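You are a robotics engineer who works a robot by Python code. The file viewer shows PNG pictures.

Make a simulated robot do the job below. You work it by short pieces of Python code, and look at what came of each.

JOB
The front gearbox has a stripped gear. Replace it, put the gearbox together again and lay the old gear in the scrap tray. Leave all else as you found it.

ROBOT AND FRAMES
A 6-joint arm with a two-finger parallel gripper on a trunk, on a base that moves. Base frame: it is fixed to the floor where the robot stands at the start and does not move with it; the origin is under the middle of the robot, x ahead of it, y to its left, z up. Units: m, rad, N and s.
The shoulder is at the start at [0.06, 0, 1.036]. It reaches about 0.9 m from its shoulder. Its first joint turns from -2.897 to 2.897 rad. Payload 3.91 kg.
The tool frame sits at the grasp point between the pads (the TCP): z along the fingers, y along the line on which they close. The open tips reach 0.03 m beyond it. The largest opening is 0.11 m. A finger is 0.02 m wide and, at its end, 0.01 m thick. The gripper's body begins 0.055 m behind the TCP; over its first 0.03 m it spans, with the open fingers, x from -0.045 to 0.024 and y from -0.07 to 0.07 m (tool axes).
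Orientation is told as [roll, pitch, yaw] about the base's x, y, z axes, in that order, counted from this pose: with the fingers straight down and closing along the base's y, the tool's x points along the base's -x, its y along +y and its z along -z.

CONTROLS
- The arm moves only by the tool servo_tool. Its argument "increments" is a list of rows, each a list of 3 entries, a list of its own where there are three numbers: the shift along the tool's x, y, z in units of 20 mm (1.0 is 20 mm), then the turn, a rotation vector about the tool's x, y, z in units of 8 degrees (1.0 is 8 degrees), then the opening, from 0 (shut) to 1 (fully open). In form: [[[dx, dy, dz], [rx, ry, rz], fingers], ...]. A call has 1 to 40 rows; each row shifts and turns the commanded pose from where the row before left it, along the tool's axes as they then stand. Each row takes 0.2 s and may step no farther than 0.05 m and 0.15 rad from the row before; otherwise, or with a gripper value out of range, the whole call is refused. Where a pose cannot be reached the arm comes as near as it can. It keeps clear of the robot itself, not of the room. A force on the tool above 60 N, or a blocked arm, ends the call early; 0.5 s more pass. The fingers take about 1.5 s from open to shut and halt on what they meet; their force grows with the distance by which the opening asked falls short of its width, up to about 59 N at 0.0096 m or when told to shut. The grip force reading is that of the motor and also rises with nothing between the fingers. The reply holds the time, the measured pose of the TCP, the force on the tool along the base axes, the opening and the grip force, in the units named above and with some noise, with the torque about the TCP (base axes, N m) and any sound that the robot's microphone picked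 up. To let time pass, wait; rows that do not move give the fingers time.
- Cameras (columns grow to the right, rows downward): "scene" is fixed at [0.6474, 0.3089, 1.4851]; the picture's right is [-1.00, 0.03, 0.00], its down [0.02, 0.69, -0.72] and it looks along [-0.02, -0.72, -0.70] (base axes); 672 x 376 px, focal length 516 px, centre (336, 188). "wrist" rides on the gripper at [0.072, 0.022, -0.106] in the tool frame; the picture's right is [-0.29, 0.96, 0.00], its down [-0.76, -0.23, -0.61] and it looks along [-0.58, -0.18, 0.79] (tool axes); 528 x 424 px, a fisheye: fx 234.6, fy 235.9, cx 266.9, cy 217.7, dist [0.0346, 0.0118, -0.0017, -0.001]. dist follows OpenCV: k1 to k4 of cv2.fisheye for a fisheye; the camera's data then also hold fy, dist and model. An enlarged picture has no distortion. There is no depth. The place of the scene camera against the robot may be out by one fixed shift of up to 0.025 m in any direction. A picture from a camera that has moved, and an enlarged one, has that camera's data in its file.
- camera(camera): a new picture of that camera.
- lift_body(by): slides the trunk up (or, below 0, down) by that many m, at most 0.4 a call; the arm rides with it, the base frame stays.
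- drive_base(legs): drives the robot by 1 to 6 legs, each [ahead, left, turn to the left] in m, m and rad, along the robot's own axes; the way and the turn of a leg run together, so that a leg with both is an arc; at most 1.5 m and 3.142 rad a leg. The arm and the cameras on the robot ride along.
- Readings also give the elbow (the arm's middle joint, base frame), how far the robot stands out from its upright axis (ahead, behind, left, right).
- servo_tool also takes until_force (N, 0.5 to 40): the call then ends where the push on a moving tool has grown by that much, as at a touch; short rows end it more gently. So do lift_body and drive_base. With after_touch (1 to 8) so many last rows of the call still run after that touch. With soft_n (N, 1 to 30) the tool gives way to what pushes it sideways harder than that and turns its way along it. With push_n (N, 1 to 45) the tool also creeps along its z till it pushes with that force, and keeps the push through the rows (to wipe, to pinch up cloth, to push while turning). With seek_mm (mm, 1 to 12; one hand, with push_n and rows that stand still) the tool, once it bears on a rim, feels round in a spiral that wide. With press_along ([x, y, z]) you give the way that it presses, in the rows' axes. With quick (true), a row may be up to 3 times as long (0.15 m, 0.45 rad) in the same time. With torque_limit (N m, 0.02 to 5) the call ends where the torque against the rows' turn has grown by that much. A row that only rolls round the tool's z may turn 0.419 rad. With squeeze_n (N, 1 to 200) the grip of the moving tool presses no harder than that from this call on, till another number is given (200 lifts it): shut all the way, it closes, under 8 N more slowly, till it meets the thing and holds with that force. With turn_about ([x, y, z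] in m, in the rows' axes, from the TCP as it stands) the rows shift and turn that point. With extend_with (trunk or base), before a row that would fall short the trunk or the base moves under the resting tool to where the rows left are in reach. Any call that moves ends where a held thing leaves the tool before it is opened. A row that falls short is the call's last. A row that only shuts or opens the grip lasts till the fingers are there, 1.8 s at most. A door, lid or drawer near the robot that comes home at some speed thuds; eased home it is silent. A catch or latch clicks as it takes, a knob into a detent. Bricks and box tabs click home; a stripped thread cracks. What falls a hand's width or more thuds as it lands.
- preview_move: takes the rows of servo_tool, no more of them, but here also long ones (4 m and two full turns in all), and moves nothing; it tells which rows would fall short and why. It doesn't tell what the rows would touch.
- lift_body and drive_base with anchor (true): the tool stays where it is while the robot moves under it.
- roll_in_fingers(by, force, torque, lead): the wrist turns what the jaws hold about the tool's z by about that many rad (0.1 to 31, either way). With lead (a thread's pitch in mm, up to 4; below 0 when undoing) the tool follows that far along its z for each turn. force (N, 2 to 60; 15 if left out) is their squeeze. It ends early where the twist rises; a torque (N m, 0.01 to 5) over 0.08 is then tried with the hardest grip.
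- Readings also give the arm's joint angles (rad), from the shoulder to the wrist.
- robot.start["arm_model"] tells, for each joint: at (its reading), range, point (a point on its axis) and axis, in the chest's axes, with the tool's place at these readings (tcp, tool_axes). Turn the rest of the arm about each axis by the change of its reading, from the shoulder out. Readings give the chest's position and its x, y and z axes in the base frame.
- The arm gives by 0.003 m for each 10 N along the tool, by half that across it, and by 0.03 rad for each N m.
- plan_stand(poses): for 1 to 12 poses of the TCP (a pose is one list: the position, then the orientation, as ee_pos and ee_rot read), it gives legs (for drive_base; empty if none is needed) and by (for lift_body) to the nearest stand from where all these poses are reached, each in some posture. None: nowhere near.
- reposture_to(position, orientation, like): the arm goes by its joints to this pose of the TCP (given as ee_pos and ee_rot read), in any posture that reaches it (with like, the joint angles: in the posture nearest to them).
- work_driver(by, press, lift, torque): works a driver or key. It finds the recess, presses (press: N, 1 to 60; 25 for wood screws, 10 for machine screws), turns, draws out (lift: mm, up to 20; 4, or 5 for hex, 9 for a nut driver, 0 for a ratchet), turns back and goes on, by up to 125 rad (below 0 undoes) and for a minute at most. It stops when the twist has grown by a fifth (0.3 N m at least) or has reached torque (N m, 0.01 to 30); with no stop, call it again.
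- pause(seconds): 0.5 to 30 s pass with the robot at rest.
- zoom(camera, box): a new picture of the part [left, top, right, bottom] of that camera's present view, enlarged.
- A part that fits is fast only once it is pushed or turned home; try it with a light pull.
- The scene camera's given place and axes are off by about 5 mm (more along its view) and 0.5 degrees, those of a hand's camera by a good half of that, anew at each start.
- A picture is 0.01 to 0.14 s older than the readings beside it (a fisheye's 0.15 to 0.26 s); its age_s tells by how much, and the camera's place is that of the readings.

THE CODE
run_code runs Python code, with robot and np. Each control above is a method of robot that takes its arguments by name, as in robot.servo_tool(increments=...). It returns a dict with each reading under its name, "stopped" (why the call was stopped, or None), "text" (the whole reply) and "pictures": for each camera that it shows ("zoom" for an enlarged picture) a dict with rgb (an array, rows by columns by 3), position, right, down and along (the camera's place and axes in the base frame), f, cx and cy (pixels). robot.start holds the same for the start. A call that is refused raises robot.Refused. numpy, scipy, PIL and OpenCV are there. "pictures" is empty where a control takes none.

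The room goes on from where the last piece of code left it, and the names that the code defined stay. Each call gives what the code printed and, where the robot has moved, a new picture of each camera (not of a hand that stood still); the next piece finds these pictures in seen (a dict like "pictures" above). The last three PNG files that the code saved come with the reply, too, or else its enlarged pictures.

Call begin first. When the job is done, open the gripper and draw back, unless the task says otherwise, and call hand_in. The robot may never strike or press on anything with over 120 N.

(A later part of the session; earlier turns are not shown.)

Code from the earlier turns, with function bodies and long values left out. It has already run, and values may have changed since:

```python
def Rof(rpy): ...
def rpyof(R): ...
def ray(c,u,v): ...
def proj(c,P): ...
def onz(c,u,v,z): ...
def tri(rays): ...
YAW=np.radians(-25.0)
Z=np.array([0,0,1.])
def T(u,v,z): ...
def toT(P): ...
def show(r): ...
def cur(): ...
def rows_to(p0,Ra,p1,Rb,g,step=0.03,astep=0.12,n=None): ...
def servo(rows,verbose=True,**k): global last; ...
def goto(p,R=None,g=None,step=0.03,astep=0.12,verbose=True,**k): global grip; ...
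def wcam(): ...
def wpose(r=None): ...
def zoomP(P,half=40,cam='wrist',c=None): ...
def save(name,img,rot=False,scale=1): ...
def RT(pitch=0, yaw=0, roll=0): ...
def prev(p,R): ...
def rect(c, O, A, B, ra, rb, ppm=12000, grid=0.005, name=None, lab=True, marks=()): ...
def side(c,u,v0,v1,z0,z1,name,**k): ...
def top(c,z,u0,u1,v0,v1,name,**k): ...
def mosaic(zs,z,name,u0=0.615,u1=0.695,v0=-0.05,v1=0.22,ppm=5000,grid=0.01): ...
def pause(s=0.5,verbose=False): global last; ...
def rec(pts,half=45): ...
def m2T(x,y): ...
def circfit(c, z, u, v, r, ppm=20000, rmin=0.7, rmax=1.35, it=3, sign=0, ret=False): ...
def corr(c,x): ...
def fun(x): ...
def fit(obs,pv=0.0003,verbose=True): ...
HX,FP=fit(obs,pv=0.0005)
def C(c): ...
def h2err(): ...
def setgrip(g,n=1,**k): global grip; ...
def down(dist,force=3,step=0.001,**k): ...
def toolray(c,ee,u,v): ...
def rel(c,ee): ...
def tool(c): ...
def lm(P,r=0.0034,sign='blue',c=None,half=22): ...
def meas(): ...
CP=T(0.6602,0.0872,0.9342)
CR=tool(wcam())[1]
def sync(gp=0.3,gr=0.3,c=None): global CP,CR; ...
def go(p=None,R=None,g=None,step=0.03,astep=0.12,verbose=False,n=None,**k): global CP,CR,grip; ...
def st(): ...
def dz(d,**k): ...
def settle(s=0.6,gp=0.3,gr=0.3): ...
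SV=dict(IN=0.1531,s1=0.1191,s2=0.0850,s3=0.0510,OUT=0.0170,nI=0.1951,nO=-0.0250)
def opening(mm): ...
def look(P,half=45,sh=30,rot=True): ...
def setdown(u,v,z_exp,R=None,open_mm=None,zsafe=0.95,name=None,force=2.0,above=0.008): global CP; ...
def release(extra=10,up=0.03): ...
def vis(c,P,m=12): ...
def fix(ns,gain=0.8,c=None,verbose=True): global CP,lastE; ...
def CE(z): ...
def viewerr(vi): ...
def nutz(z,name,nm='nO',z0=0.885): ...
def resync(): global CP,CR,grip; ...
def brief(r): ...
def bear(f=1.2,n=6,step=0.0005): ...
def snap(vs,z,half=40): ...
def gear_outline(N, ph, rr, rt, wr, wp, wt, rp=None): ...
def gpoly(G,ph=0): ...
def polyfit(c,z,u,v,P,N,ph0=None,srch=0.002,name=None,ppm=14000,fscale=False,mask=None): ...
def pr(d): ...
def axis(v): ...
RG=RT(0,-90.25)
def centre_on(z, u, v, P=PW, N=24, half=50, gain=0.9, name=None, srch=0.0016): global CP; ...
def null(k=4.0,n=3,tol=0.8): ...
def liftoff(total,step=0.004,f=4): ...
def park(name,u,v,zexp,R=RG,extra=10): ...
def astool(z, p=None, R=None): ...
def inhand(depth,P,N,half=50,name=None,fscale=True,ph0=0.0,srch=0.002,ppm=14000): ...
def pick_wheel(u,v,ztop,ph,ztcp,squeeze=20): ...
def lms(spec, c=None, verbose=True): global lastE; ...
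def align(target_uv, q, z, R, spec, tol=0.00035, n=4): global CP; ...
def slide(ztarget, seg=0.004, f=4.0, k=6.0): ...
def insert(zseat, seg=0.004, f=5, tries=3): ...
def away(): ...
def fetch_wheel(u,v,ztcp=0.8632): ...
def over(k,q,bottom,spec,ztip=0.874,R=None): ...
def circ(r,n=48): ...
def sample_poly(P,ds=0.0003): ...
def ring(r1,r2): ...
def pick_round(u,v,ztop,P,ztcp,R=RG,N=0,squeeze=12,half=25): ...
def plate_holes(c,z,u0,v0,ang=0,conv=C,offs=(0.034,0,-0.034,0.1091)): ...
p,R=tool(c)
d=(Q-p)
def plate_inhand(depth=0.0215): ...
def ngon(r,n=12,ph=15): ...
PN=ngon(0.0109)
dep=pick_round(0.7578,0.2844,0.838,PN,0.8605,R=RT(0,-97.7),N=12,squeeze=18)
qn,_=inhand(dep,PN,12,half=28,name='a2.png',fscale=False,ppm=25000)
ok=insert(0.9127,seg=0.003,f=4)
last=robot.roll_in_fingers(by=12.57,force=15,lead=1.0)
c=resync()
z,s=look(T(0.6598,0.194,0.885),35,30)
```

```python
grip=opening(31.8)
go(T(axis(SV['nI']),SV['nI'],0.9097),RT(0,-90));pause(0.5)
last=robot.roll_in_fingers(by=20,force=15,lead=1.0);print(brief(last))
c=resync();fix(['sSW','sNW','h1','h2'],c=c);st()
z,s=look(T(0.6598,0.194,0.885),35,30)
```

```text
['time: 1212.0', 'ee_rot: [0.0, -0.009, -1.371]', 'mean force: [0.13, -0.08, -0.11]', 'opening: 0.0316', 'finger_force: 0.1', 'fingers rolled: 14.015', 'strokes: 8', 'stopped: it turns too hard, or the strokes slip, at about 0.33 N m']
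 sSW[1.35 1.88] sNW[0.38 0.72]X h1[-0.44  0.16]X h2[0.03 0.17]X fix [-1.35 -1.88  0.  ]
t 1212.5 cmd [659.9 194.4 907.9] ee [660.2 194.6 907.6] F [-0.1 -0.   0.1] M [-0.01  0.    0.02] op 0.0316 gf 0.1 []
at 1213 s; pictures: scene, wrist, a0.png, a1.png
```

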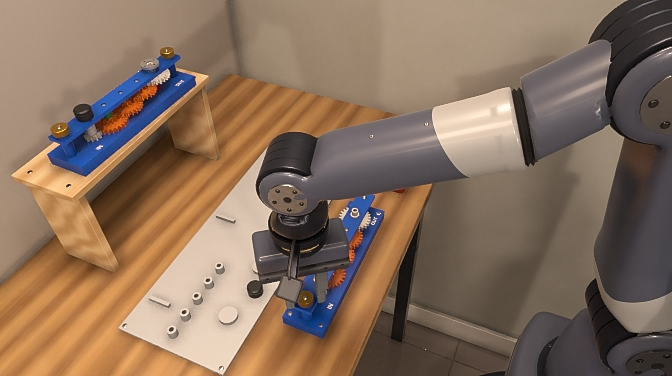

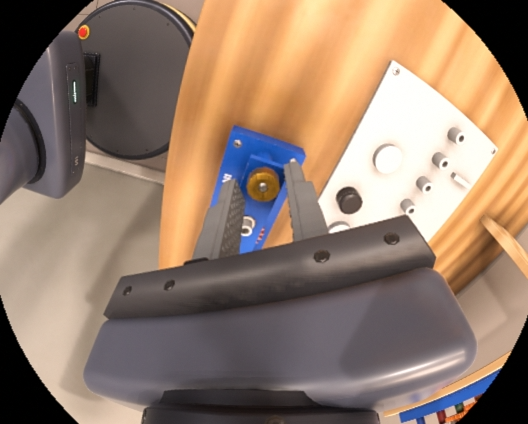

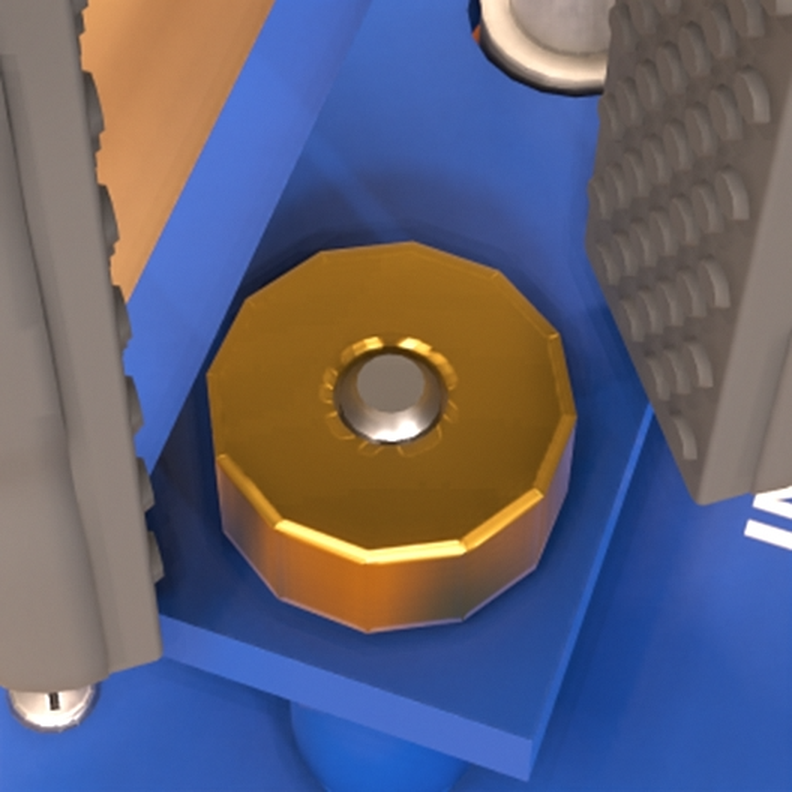

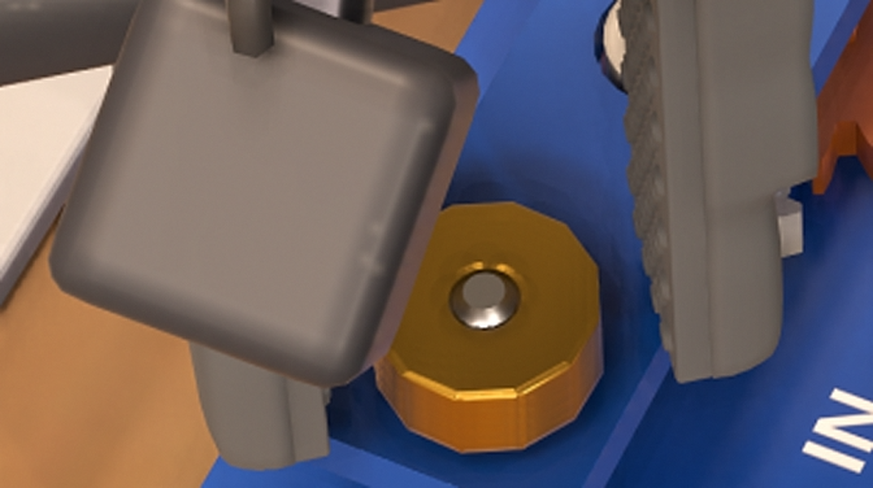

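```python
grip=opening(32)
dz(0.02,step=0.005);go(np.r_[CP[:2],0.95],RG,step=0.015);settle(0.6,0.5,0.5)
go(T(0.7515,-0.100,0.95),RG,g=opening(32));go(T(0.7515,-0.100,0.885),RG,step=0.015);c=settle(0.6,0.5,0.4)
z=C(zoomP(T(0.7515,-0.1,0.838),25,c=c));f=polyfit(z,0.838,0.7515,-0.1,PN,12,ppm=20000,srch=0.0032);pr(f)
assert f['q']>0.5
dep=pick_round(f['u'],f['v'],0.838,PN,0.8602,R=RG,N=12,squeeze=18)
qn,_=inhand(dep,PN,12,half=28,name='a2.png',fscale=False,ppm=25000)
go(np.r_[CP[:2],0.95],step=0.02)
over('nO',qn,qn[2]+0.011,['BOUT','sSE','sNE','WOUT'],ztip=0.8872,R=RT(0,-90))
z,s=look(T(0.659,-0.024,0.887),35,30)
```

```text
{'u': 751.149, 'v': -101.175, 'ph': -7.38, 'sc': 1.0, 'q': 0.732}
{'u': 750.96, 'v': -99.749, 'ph': -7.4, 'sc': 1.0, 'q': 0.854}
fix [-0.35 -0.21 -0.13]
t 1224.1 cmd [ 751.1 -101.2  860.2] ee [ 751.4 -103.2  859.2] F [ 0.2  0.1 -0.1] M [-0.04 -0.02  0.06] op 0.0316 gf 0.1 []
{'u': 751.787, 'v': -100.801, 'ph': -7.442, 'sc': 1.0, 'q': 0.887}
fix [-0.79 -2.1  -0.92]
t 1227.3 cmd [ 751.1 -101.2  860.2] ee [ 752.  -100.1  860.5] F [ 0.3 -1.3  1.6] M [-0.04  0.01 -0.01] op 0.0197 gf 15.7 []
t 1230.4 cmd [ 751.1 -101.2  894.2] ee [752.2 -99.6 893.7] F [-0.1  0.4 -0.2] M [0.01 0.02 0.01] op 0.0197 gf 16.0 []
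depth of top 0.02316488102824088
in hand (tool mm) [-1.16 -0.45 23.16] phase -7.2 q 0.46
 [r 3.23] BOUT[-0.22 -0.27]; sSE[-0.39 -0.59]; sNE[-0.36 -0.54]; [ph 0.18 q 0.54] WOUT[-0.3  -0.31];
  off by [0.67 1.06] z 938.4 rot [ 0.2   0.02 -0.13]
 [r 3.21] BOUT[-0.95 -0.9 ]; sSE[-1.15 -1.05]; sNE[-1.33 -1.03]; [ph 0.10 q 0.55] WOUT[-1.1  -0.94];
  off by [ 0.22 -0.48] z 937.7 rot [-0.26 -0.07 -0.2 ]
 [r 3.21] BOUT[-0.11 -0.54]; sSE[-0.26 -0.79]; sNE[-0.37 -0.75]; [ph 0.15 q 0.54] WOUT[-0.23 -0.63];
  off by [ 0.42 -0.47] z 924.0 rot [-0.28 -0.15 -0.13]
 [r 3.20] BOUT[-0.6   0.97]; sSE[-0.75  0.75]; sNE[-0.95  0.88]; [ph 0.20 q 0.54] WOUT[-0.75  0.86];
  off by [-0.33  0.12] z 923.2 rot [-0.24 -0.04 -0.1 ]
at 1240 s; pictures: scene, wrist, a2.png, a0.png, a1.png
```

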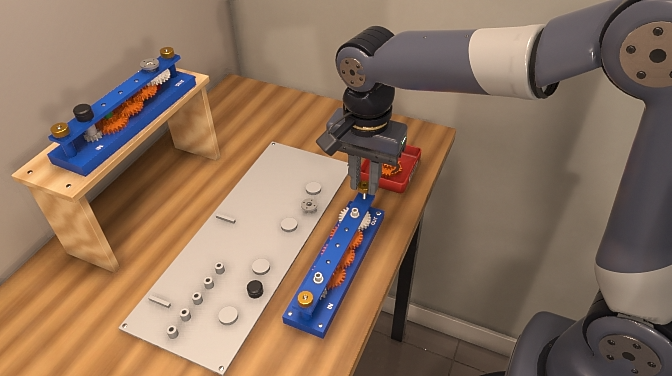

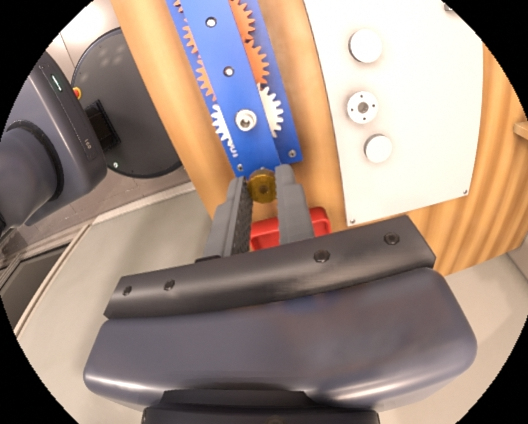

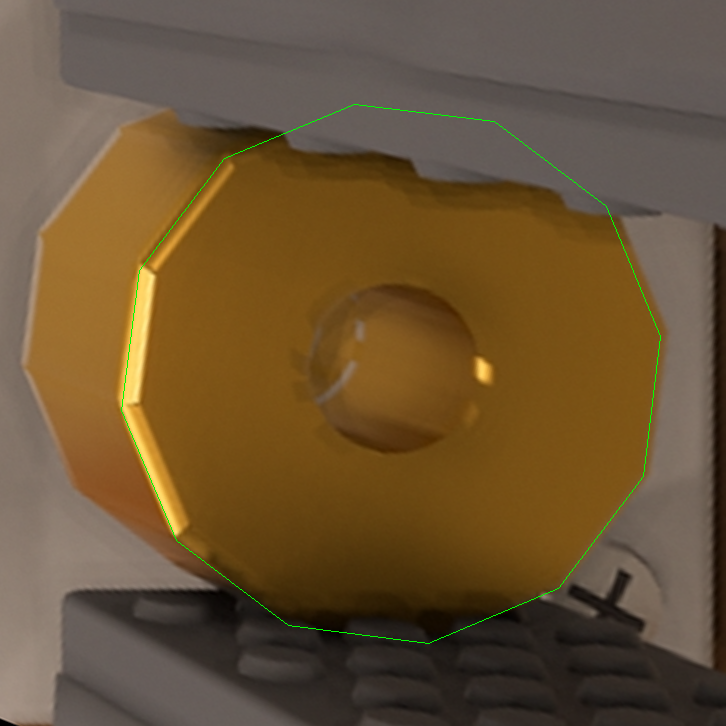

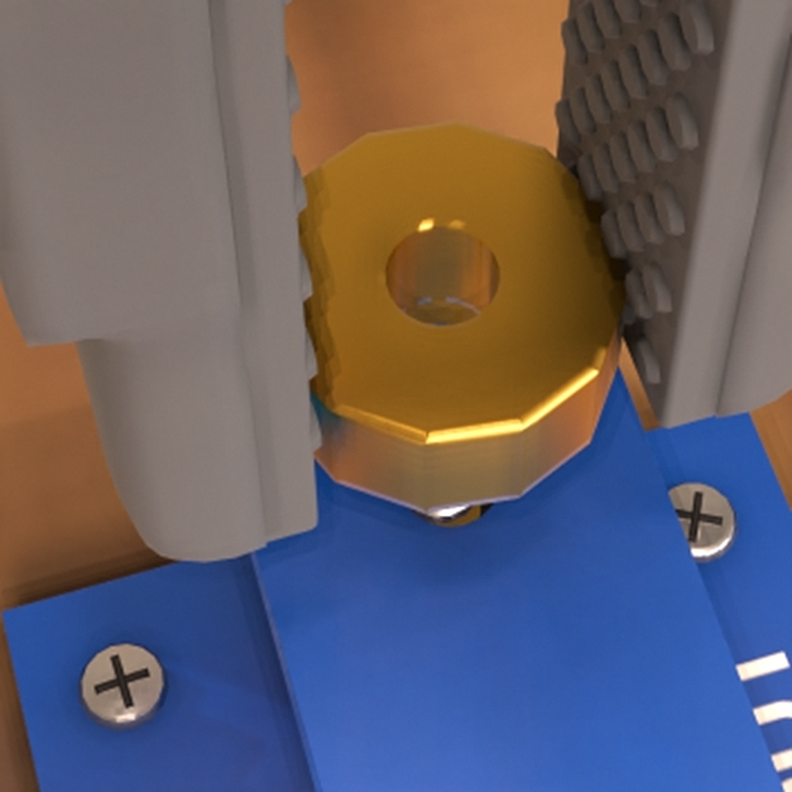

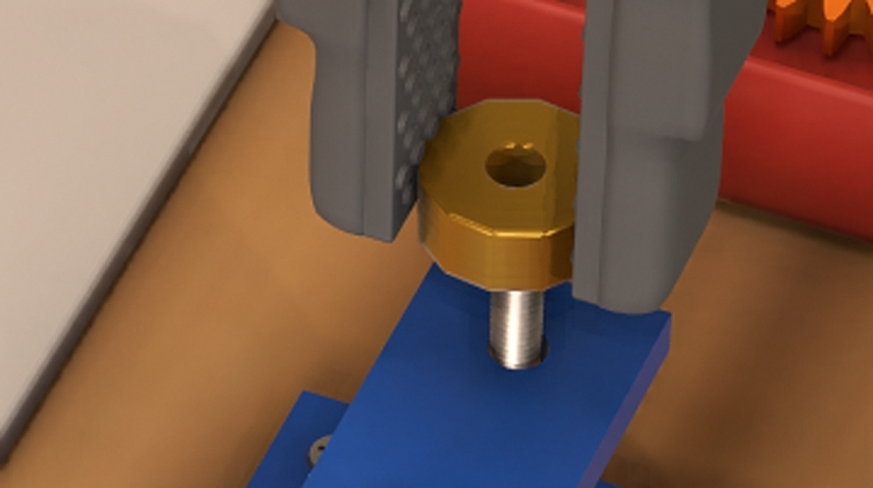

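```python
ok=slide(0.9135,seg=0.003,f=4);print(ok)
assert ok
print(bear(2.0));st()
release(10,0.0)
c=wcam();p,R=tool(c);e,_=lms(['BOUT','sSE','sNE','WOUT'],c);d=T(axis(SV['nO']),SV['nO'],0)-(p-T(*e));d[2]=0;print(toT(d)*1000,p[2])
go(CP+0.9*d-Z*0.0005);pause(0.6)
c=wcam();p,R=tool(c);e,_=lms(['BOUT','sSE','sNE','WOUT'],c);d=T(axis(SV['nO']),SV['nO'],0)-(p-T(*e));d[2]=0;print(toT(d)*1000,p[2])
z,s=look(T(0.659,-0.024,0.887),35,30)
```

```text
t 1241.3 cmd [658.3 -24.  920.4] ee [660.2 -23.7 920.3] F [ 0.2 -0.3 -0.2] M [-0.01  0.   -0.02] op 0.0197 gf 16.2 []
t 1242.7 cmd [658.3 -24.  919.2] ee [658.6 -24.1 919.2] F [-1.3 -1.8  0. ] M [-0.06  0.09 -0.01] op 0.0197 gf 15.7 ["stopped in row 4: the force on the tool changed by as much as was asked; the commanded pose now lies on the row's line, as far along as the tool got"]
t 1243.2 cmd [658.3 -24.  919.2] ee [658.6 -24.  919.3] F [-1.1 -2.  -0.8] M [-0.12  0.03 -0.01] op 0.0197 gf 16.1 []
False
Traceback (most recent call last):
  File "code90", line 3, in <module>
    assert ok
           ^^
AssertionError
at 1243 s; pictures: scene, wrist
```

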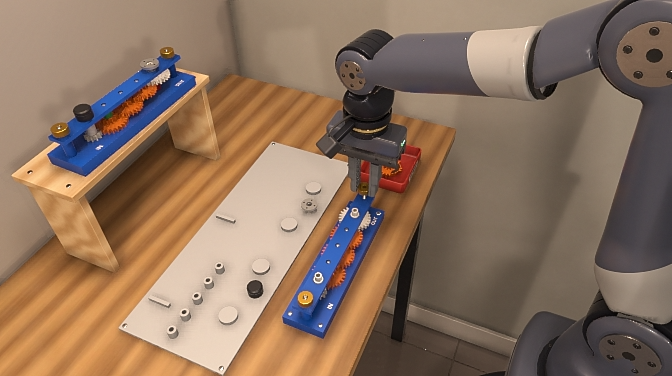

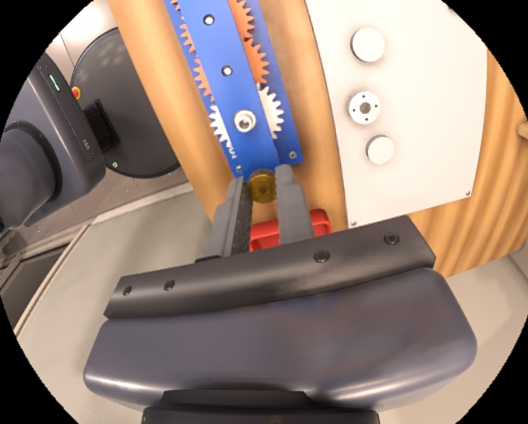

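```python
go(CP+T(-0.0003,-0.0005,0));pause(0.5);st()
ok=slide(0.9135,seg=0.002,f=4);print(ok)
if ok: print(bear(2.0));st()
z,s=look(T(0.659,-0.024,0.887),35,30)
```

```text
t 1244.0 cmd [658.  -24.5 919.2] ee [658.8 -24.  919.7] F [-1.  -1.2 -0.6] M [-0.02 -0.03 -0.01] op 0.0197 gf 15.8 []
t 1245.5 cmd [658.  -24.5 917.2] ee [658.3 -23.8 917.1] F [ 0.2 -0.4 -0.3] M [-0.01 -0.02 -0.01] op 0.0197 gf 16.7 []
t 1247.0 cmd [658.  -24.5 915.2] ee [658.3 -26.1 914.7] F [-0.3 -0.1  0. ] M [-0.04 -0.01  0.  ] op 0.0197 gf 15.8 []
t 1248.5 cmd [658.  -24.5 913.5] ee [657.4 -24.4 912.1] F [-0.5 -0.1  0.1] M [ 0.02 -0.04  0.03] op 0.0197 gf 15.6 []
True
False
t 1254.1 cmd [658.  -24.5 910.5] ee [658.8 -24.9 911. ] F [-0.6 -3.2  1.3] M [-0.01  0.09  0.03] op 0.0197 gf 15.6 []
at 1254 s; pictures: scene, wrist, a0.png, a1.png
```

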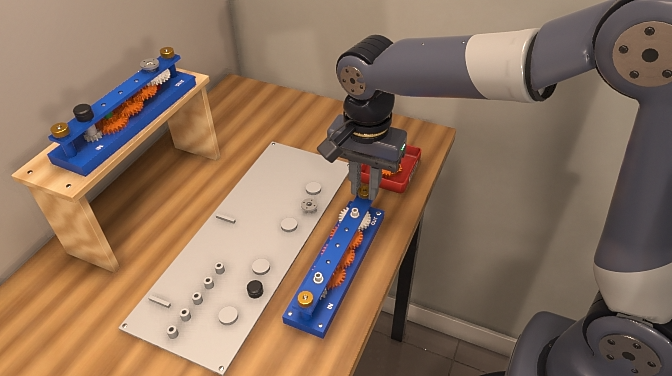

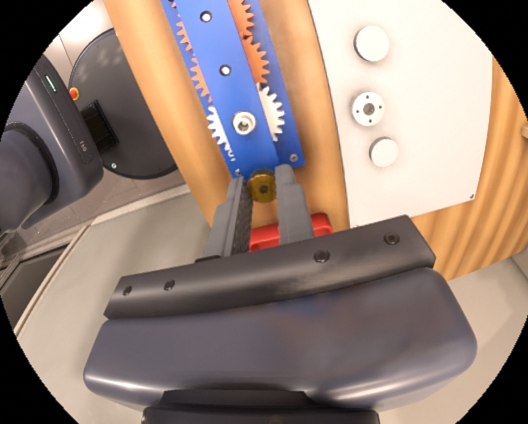

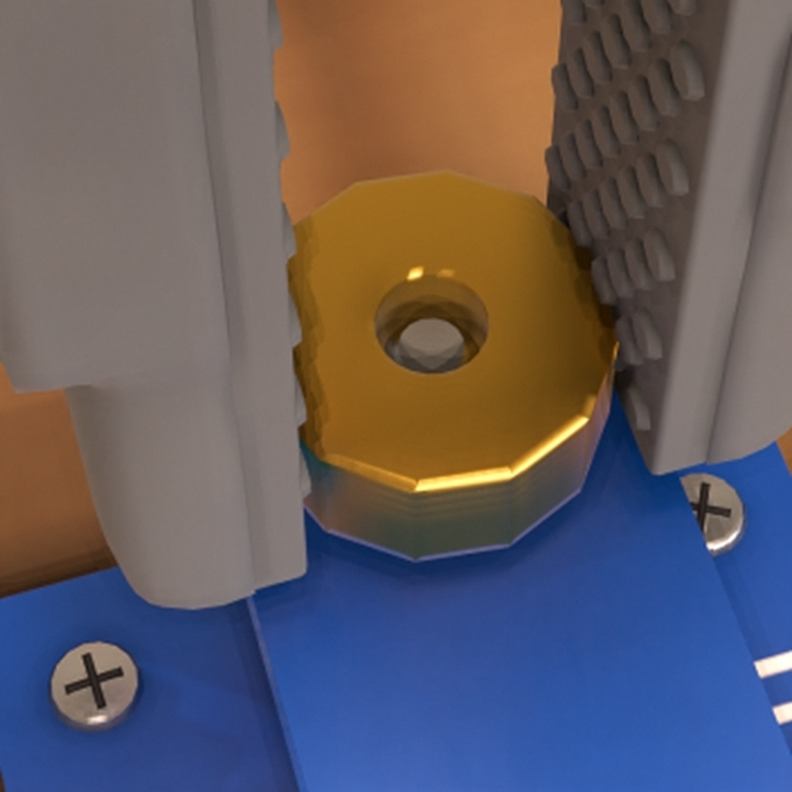

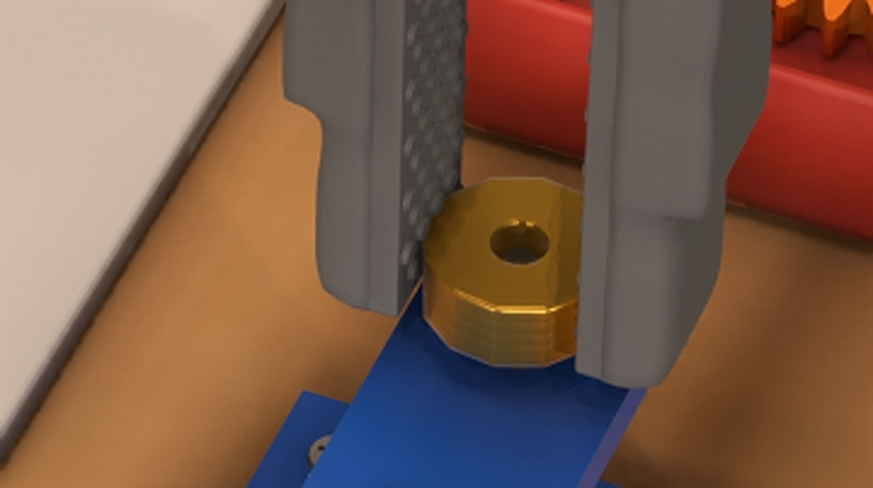

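```python
release(10,0.0)
for i in range(2):
    c=wcam();p,R=tool(c);e,_=lms(['BOUT','sSE','sNE'],c);d=T(axis(SV['nO']),SV['nO'],0)-(p-T(*e));d[2]=0;print(toT(d)*1000,p[2])
    if np.linalg.norm(d)<0.0004: break
    go(CP+0.9*d);pause(0.6)
setgrip(0.0,squeeze_n=15,verbose=False);pause(0.8);st();print(bear(2.0,n=3));st()
last=robot.roll_in_fingers(by=12.57,force=15,lead=1.0);print(brief(last))
c=resync();fix(['sSE','sNE'],c=c);st()
z,s=look(T(0.659,-0.024,0.885),35,30)
```

```text
t 1255.2 cmd [658.  -24.5 910.5] ee [658.8 -23.2 910. ] F [ 0.1 -0.5 -0. ] M [ 0.02  0.02 -0.01] op 0.0295 gf 0.0 []
 [r 3.20] BOUT[-0.07 -0.12]; sSE[-0.24 -0.3 ]; sNE[-0.34 -0.18];
[ 0.2298 -1.2825  0.    ] 0.9101107370935305
 [r 3.19] BOUT[ 0.17 -0.44]; sSE[ 0.12 -0.47]; sNE[-0.31 -0.5 ];
[0.0924 1.0749 0.    ] 0.9089755135587868
t 1259.4 cmd [658.3 -24.7 910.5] ee [659.2 -26.4 908.2] F [-2.4 -0.6  0.2] M [-0.04  0.01 -0.02] op 0.0196 gf 12.1 []
True
t 1261.9 cmd [658.3 -24.7 909. ] ee [659.2 -26.4 908.2] F [-3.2  1.9  3.4] M [-0.02  0.09 -0.02] op 0.0196 gf 13.0 []
['time: 1306.1', 'ee_rot: [-0.016, -0.006, -2.017]', 'mean force: [0.08, 0.16, -0.23]', 'opening: 0.0316', 'finger_force: 0.1', 'fingers rolled: 12.566', 'strokes: 5']
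 sSE[-0.06  0.33] sNE[-0.05  0.39] fix [ 0.05 -0.36  0.  ]
t 1306.6 cmd [659.2 -24.9 908.2] ee [659.8 -26.9 906.8] F [ 0.2 -0.  -0.2] M [ 0.01 -0.    0.01] op 0.0316 gf 0.1 []
at 1307 s; pictures: scene, wrist, a0.png, a1.png
```

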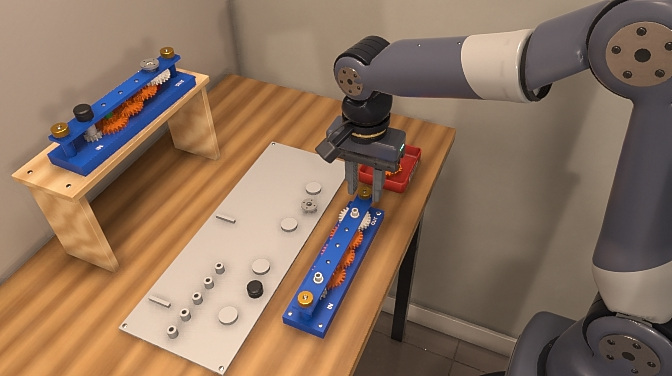

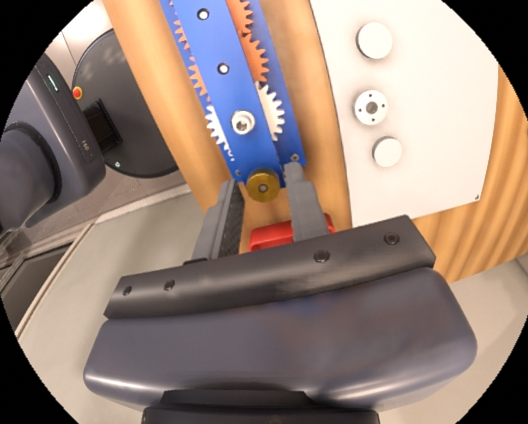

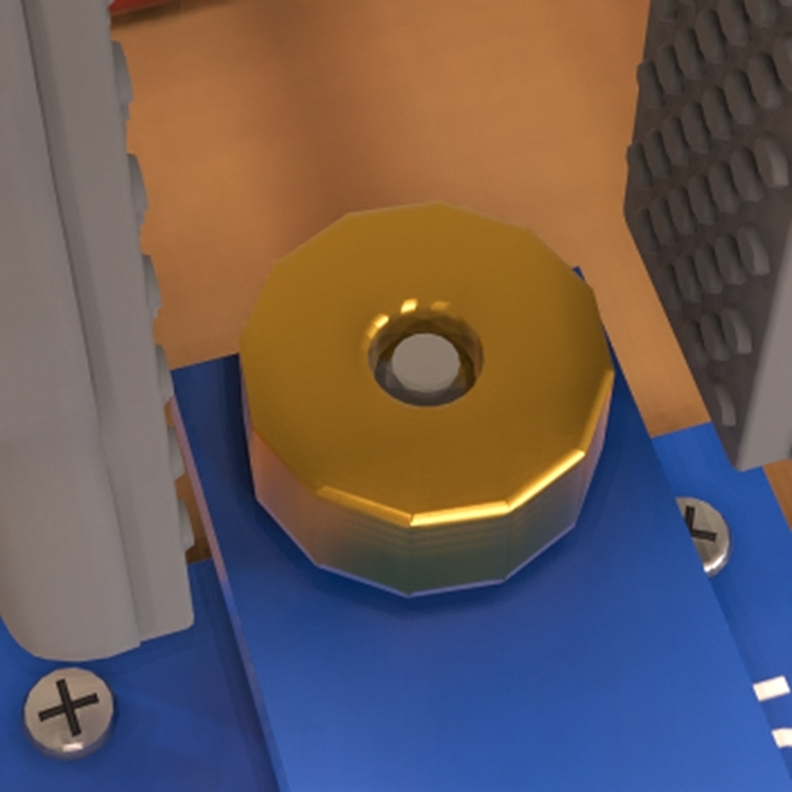

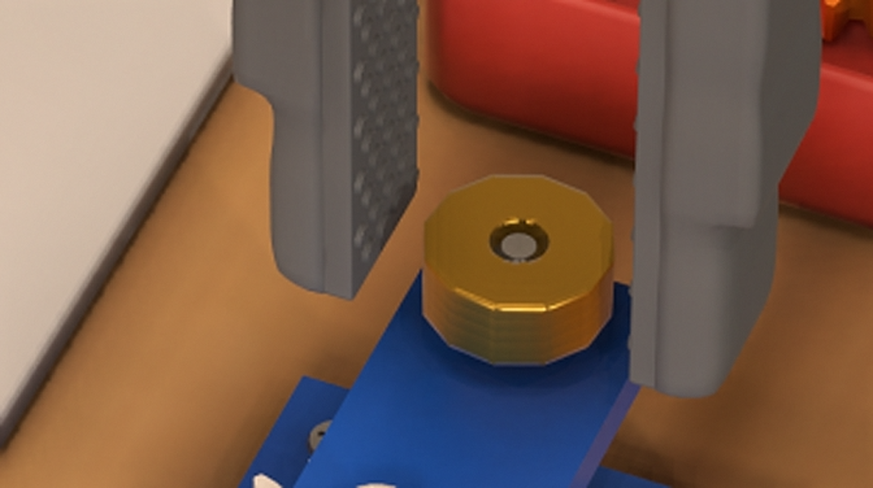

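```python
grip=opening(31.6)
go(T(axis(SV['nO']),SV['nO'],0.9097),RT(0,-90));pause(0.6)
fix(['sSE','sNE']);go(T(axis(SV['nO']),SV['nO'],0.9097));pause(0.5)
last=robot.roll_in_fingers(by=20,force=15,lead=1.0);print(brief(last))
c=resync();fix(['sSE','sNE'],c=c);st()
z,s=look(T(0.659,-0.024,0.885),35,30)
```

```text
sSE[ 0.12 -0.95]X sNE[-0.88 -0.86] fix [0.18 0.24 0.23]
['time: 1377.8', 'ee_rot: [-0.004, -0.013, -1.602]', 'mean force: [-0.27, -0.17, -0.36]', 'opening: 0.0315', 'finger_force: 0.1', 'fingers rolled: 14.259', 'strokes: 8']
 sSE[-0.21 -0.19] sNE[-0.15 -0.5 ]X fix [0.21 0.19 0.  ]
t 1378.3 cmd [659.1 -24.5 907.2] ee [658.2 -26.4 908.2] F [-0.1  0.1  0. ] M [ 0.02 -0.    0.  ] op 0.0315 gf 0.1 []
at 1378 s; pictures: scene, wrist, a0.png, a1.png
```

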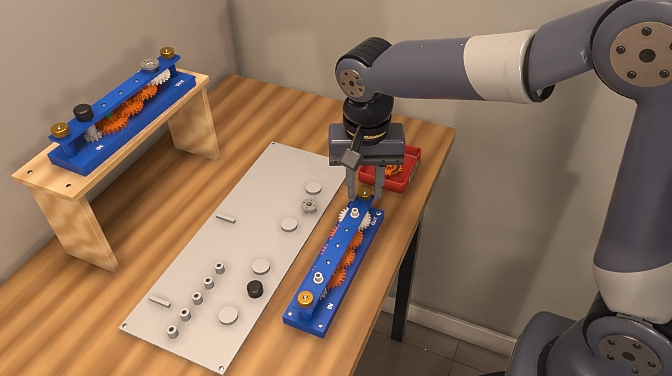

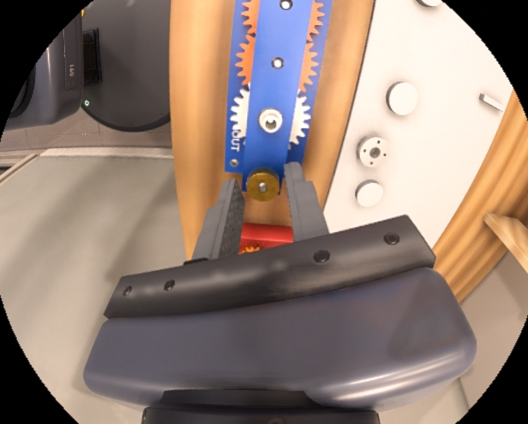

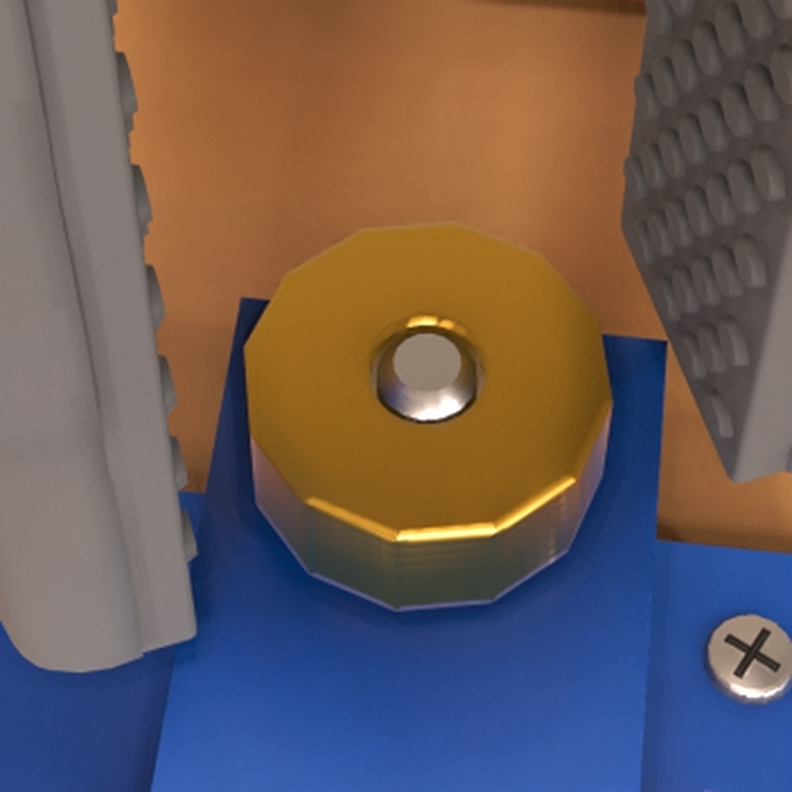

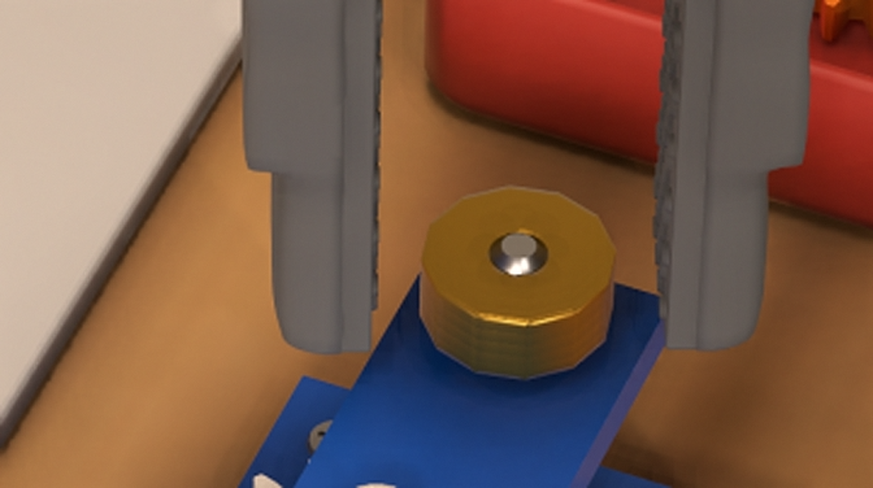

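```python
grip=opening(31.5)
yaw_now=np.degrees(rpyof(CR)[2]-YAW);print(yaw_now)
go(T(axis(SV['nO']),SV['nO'],0.9072),RT(0,yaw_now));pause(0.5)
setgrip(0.0,squeeze_n=30,verbose=False);pause(0.8);st();null(n=2,tol=1.5)
for i in range(14):
    yaw_now-=2.0
    r=go(None,RT(0,yaw_now),torque_limit=0.28);pause(0.5);st()
    if r['stopped'] or abs(last['moment'][2])>0.27: break
print(yaw_now)
```

```text
-66.79578330238458
t 1381.6 cmd [658.9 -24.1 907.2] ee [657.7 -26.1 908.5] F [-1.9 -0.7  0.9] M [-0.01  0.05 -0.07] op 0.02 gf 28.3 []
t 1382.4 cmd [658.5 -24.2 907.2] ee [657.7 -26.2 908.5] F [-1.8 -0.4  1.3] M [-0.06  0.09 -0.05] op 0.02 gf 28.4 []
t 1383.3 cmd [658.  -24.3 907.2] ee [657.7 -26.1 908.5] F [ 1.6 -2.2  0.9] M [-0.01 -0.05 -0.05] op 0.02 gf 27.5 []
t 1384.3 cmd [658.  -24.3 907.2] ee [658.9 -25.1 908. ] F [1.1 1.  0.9] M [-0.   -0.01  0.03] op 0.0199 gf 27.0 []
t 1385.2 cmd [658.  -24.3 907.2] ee [658.9 -25.  908. ] F [2.  1.4 1.2] M [-0.01 -0.05  0.1 ] op 0.0193 gf 27.6 []
t 1386.1 cmd [658.  -24.3 907.2] ee [658.8 -24.9 908. ] F [2.3 1.4 1.4] M [ 0.01 -0.06  0.1 ] op 0.0198 gf 27.7 []
t 1387.1 cmd [658.  -24.3 907.2] ee [658.8 -24.8 907.9] F [2.1 1.1 1.2] M [ 0.03 -0.02  0.12] op 0.0198 gf 27.9 []
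t 1388.1 cmd [658.  -24.3 907.2] ee [658.9 -24.8 907.9] F [2.  0.9 1.4] M [-0.02 -0.07  0.12] op 0.0198 gf 27.7 []
t 1389.1 cmd [658.  -24.3 907.2] ee [658.9 -24.8 907.9] F [1.7 0.7 1.5] M [ 0.03 -0.05  0.13] op 0.0199 gf 28.2 []
t 1390.2 cmd [658.  -24.3 907.2] ee [658.9 -24.8 907.9] F [2.5 0.7 1.6] M [-0.06 -0.07  0.12] op 0.0199 gf 27.9 []
t 1391.2 cmd [658.  -24.3 907.2] ee [659.  -24.7 907.9] F [2.2 0.8 1.4] M [-0.01 -0.07  0.12] op 0.0199 gf 28.1 []
t 1392.2 cmd [658.  -24.3 907.2] ee [659.  -24.7 907.9] F [1.9 0.8 1.8] M [0.02 0.05 0.11] op 0.0199 gf 28.6 []
t 1393.1 cmd [658.  -24.3 907.2] ee [659.2 -24.6 907.9] F [4.2 1.7 0.6] M [-0.   -0.17  0.15] op 0.0199 gf 28.5 []
t 1394.1 cmd [658.  -24.3 907.2] ee [659.2 -24.6 907.9] F [2.2 1.1 1.7] M [ 0.02 -0.02  0.13] op 0.0199 gf 27.9 []
t 1395.1 cmd [658.  -24.3 907.2] ee [659.1 -24.7 907.9] F [4.4 1.2 1.2] M [ 0.06 -0.05  0.17] op 0.0199 gf 28.9 []
t 1396.0 cmd [658.  -24.3 907.2] ee [659.2 -24.6 907.9] F [2.6 1.1 1.7] M [ 0.04 -0.06  0.14] op 0.0199 gf 28.4 []
t 1396.9 cmd [658.  -24.3 907.2] ee [659.2 -24.6 907.9] F [2.1 0.6 1.4] M [0.02 0.08 0.18] op 0.0199 gf 28.2 []
-94.79578330238458
at 1397 s; pictures: scene, wrist
```

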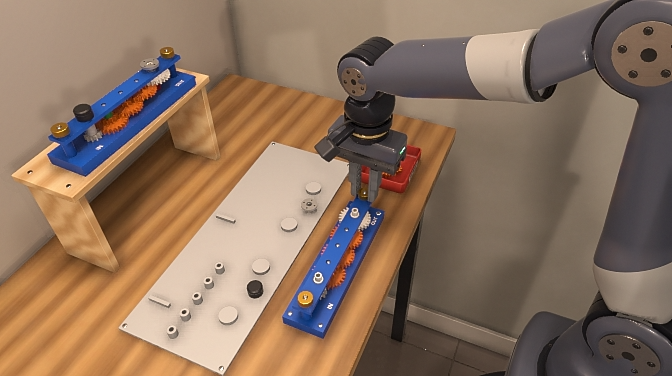

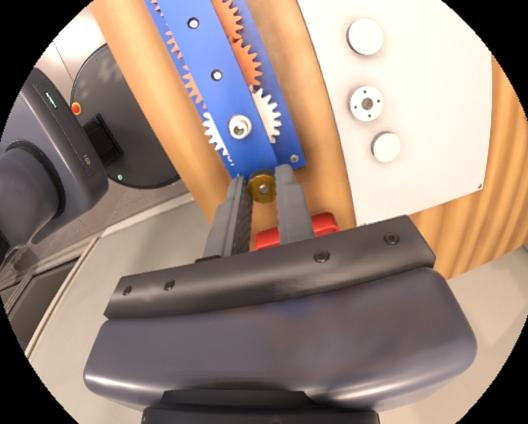

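```python
go(CP+T(0.0004,0.0002,0))
def tighten(maxdeg,tq=0.27):
    global yaw_now
    out=[]
    for i in range(int(maxdeg/4)):
        yaw_now-=4.0
        r=go(None,RT(0,yaw_now));h=[l for l in r['text'].split('\n') if 'heard' in l];m=[]
        for k in range(2): pause(0.5);m.append(last['moment'][2])
        out.append(round(float(np.mean(m)),3))
        if h: print(h);break
        if r['stopped'] or np.mean(m)>tq: break
    print(yaw_now,out);st()
zb=zoomP(T(0.659,-0.024,0.885),35)
tighten(60)
z,s=look(T(0.659,-0.024,0.885),35,30);save('a2.png',zb['rgb'],rot=True,scale=1.5)
```

```text
-154.79578330238456 [0.12, 0.125, 0.115, 0.13, 0.12, 0.095, 0.125, 0.01, 0.02, -0.025, -0.06, 0.065, 0.115, 0.115, 0.125]
t 1420.7 cmd [658.4 -24.1 907.2] ee [658.4 -25.9 906.8] F [ 2.6 -2.3  0.4] M [-0.01 -0.    0.09] op 0.0202 gf 30.2 []
at 1421 s; pictures: scene, wrist, a0.png, a1.png, a2.png
```

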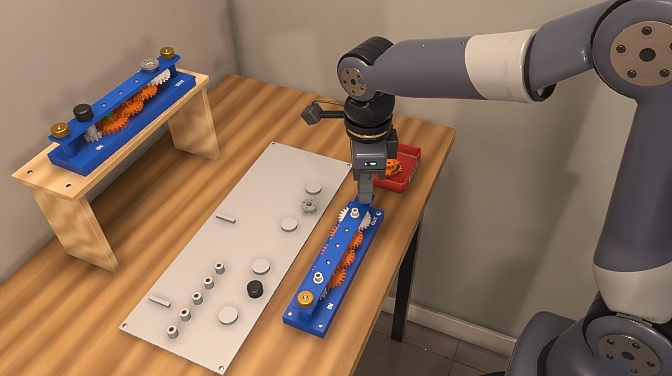

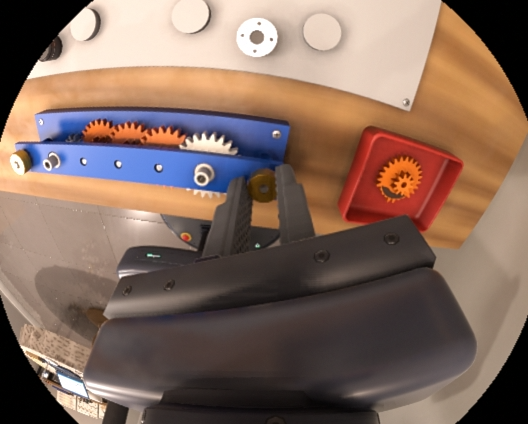

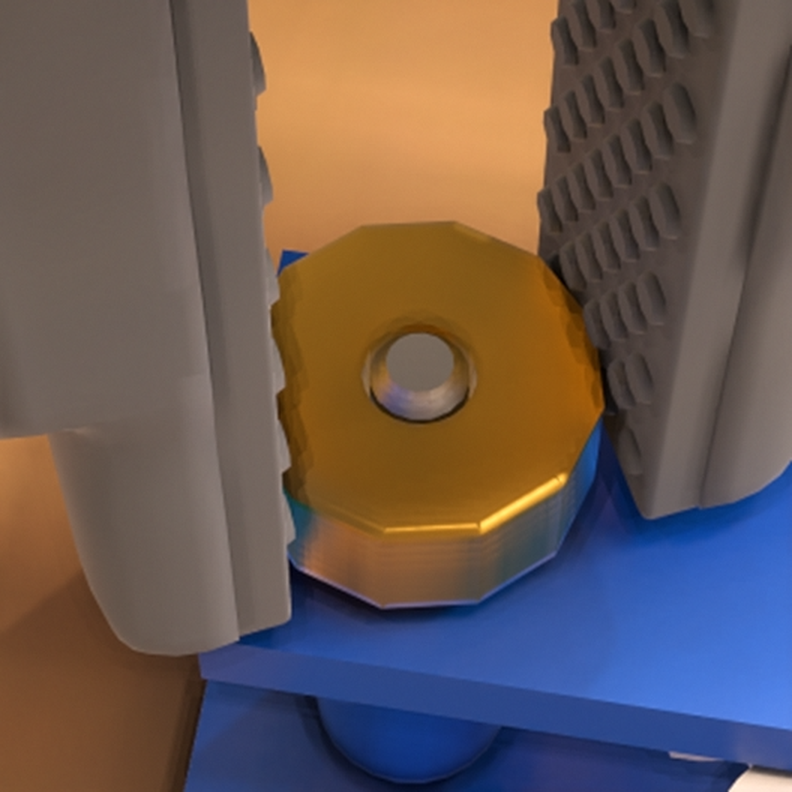

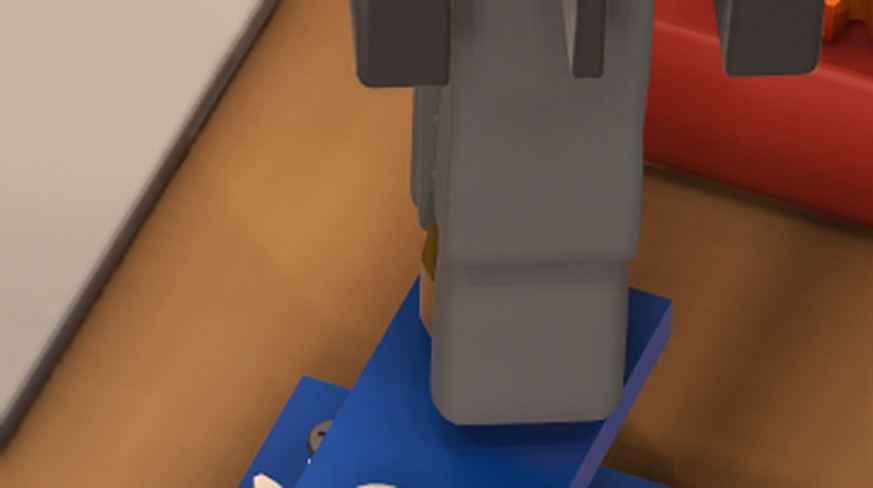

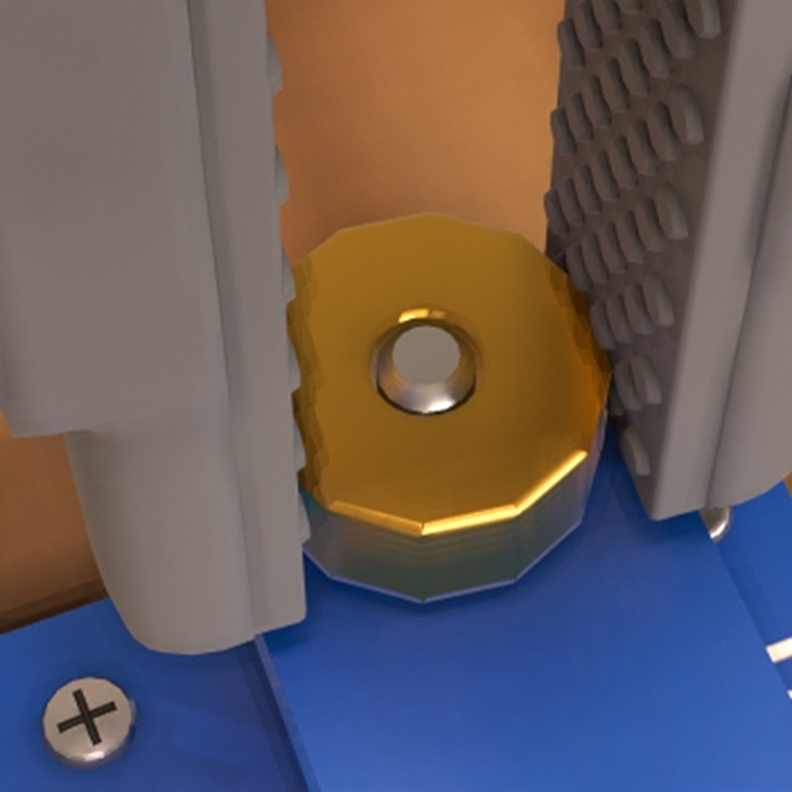

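```python
for zz in (zb,z):
    pr(polyfit(C(zz),0.885,0.659,-0.024,PN,12,ppm=20000,srch=0.002))
release(10,0.0);pause(0.5)
zc=zoomP(T(0.659,-0.024,0.885),35);pr(polyfit(C(zc),0.885,0.659,-0.024,PN,12,ppm=20000,srch=0.002,name='a0.png'))
import glob
print(sorted(glob.glob('*zoom*'))[-14:])
```

```text
{'u': 658.756, 'v': -24.289, 'ph': -8.237, 'sc': 1.0, 'q': 0.572}
{'u': 658.695, 'v': -23.991, 'ph': -18.061, 'sc': 1.0, 'q': 0.639}
t 1421.7 cmd [658.4 -24.1 907.2] ee [658.4 -24.6 906.6] F [0.1 0.2 0. ] M [-0.01  0.04  0.02] op 0.0303 gf 0.1 []
{'u': 657.881, 'v': -25.05, 'ph': 11.771, 'sc': 1.0, 'q': 0.789}
[]
at 1422 s; pictures: scene, wrist, a0.png
```

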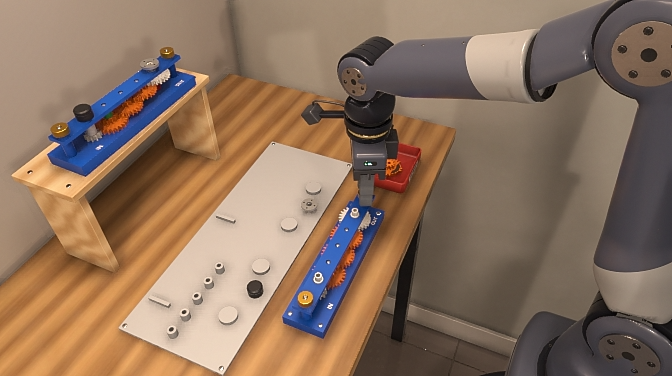

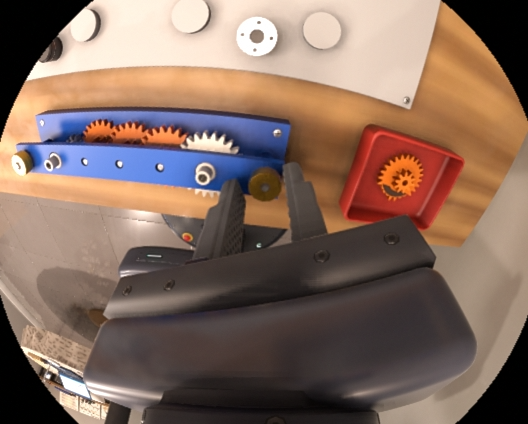

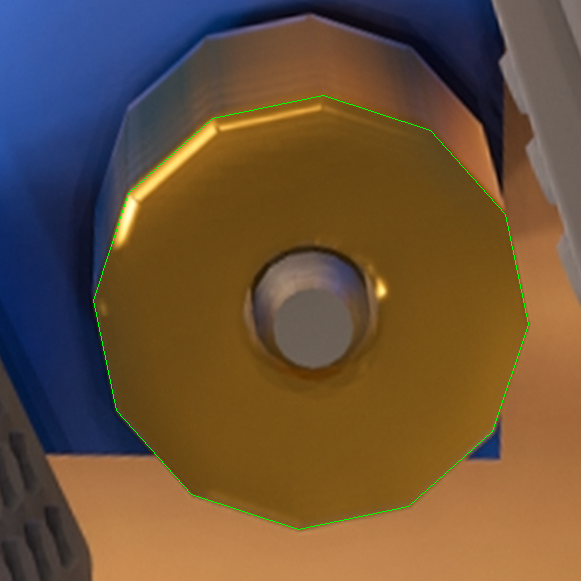

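```python
yaw_now=-60.0
go(T(axis(SV['nO']),SV['nO'],0.9075),RT(0,yaw_now));pause(0.6);c=fix(['sSE','sNE']);go(T(axis(SV['nO']),SV['nO'],0.9075));pause(0.5)
def nutph(k):
    zc=zoomP(T(axis(SV[k]),SV[k],0.885),35);f=polyfit(C(zc),0.885,axis(SV[k]),SV[k],PN,12,ppm=20000,srch=0.002);return round(f['ph'],1),round(f['q'],2)
print(nutph('nO'))
setgrip(0.0,squeeze_n=55,verbose=False);pause(0.8);st();print(nutph('nO'))
def tighten(k,maxdeg,tq=0.25):
    global yaw_now
    for i in range(int(maxdeg/3)):
        yaw_now-=3.0
        r=go(None,RT(0,yaw_now));h=[l for l in r['text'].split('\n') if 'heard' in l];m=[]
        for j in range(3): pause(0.5);m.append(last['moment'][2])
        print(yaw_now,round(float(np.mean(m)),3),nutph(k),last['opening'],last['finger_force'],np.round(toT(last['mean force']),1),h)
        if h or r['stopped'] or np.mean(m)>tq: break
tighten('nO',36)
```

```text
sSE[-1.13 -0.69] sNE[-0.23  0.18]X fix [-0.44 -0.14 -0.13]
(np.float64(-18.0), np.float64(0.74))
t 1428.2 cmd [658.9 -24.1 907.5] ee [658.2 -25.5 906.8] F [-1.1 -0.5  0. ] M [ 0.01 -0.03  0.11] op 0.0194 gf 59.0 []
(np.float64(12.3), np.float64(0.53))
-63.0 0.133 (np.float64(8.6), np.float64(0.54)) 0.0194 58.8 [-0.8 -2.7  0.8] []
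-66.0 0.163 (np.float64(5.2), np.float64(0.55)) 0.0194 59.1 [-1.4 -0.3 -0.3] []
-69.0 0.137 (np.float64(2.9), np.float64(0.55)) 0.0194 59.3 [1.1 0.7 0.4] []
-72.0 0.147 (np.float64(-0.4), np.float64(0.54)) 0.0194 58.9 [-2.5 -0.3 -0.2] []
-75.0 0.14 (np.float64(-3.3), np.float64(0.56)) 0.0194 58.9 [-2.4 -0.7 -0.2] []
-78.0 0.16 (np.float64(-6.7), np.float64(0.56)) 0.0194 58.7 [-2.8 -0.5 -0.1] []
-81.0 0.163 (np.float64(-9.6), np.float64(0.54)) 0.0194 59.6 [-2.8 -0.7  0.1] []
-84.0 0.157 (np.float64(-12.8), np.float64(0.56)) 0.0194 58.9 [-2.9 -0.8  0. ] []
-87.0 0.163 (np.float64(14.5), np.float64(0.55)) 0.0194 59.3 [-2.7 -0.9 -0.1] []
-90.0 0.153 (np.float64(12.1), np.float64(0.56)) 0.0194 59.3 [-2.3 -0.4 -0. ] []
-93.0 0.183 (np.float64(9.7), np.float64(0.54)) 0.0194 58.4 [-2.5 -0.9  0.1] []
-96.0 0.197 (np.float64(5.5), np.float64(0.54)) 0.0194 59.0 [ 1.   1.2 -0.2] []
at 1452 s; pictures: scene, wrist, 2229_zoom.png, 2235_zoom.png, 2241_zoom.png
```

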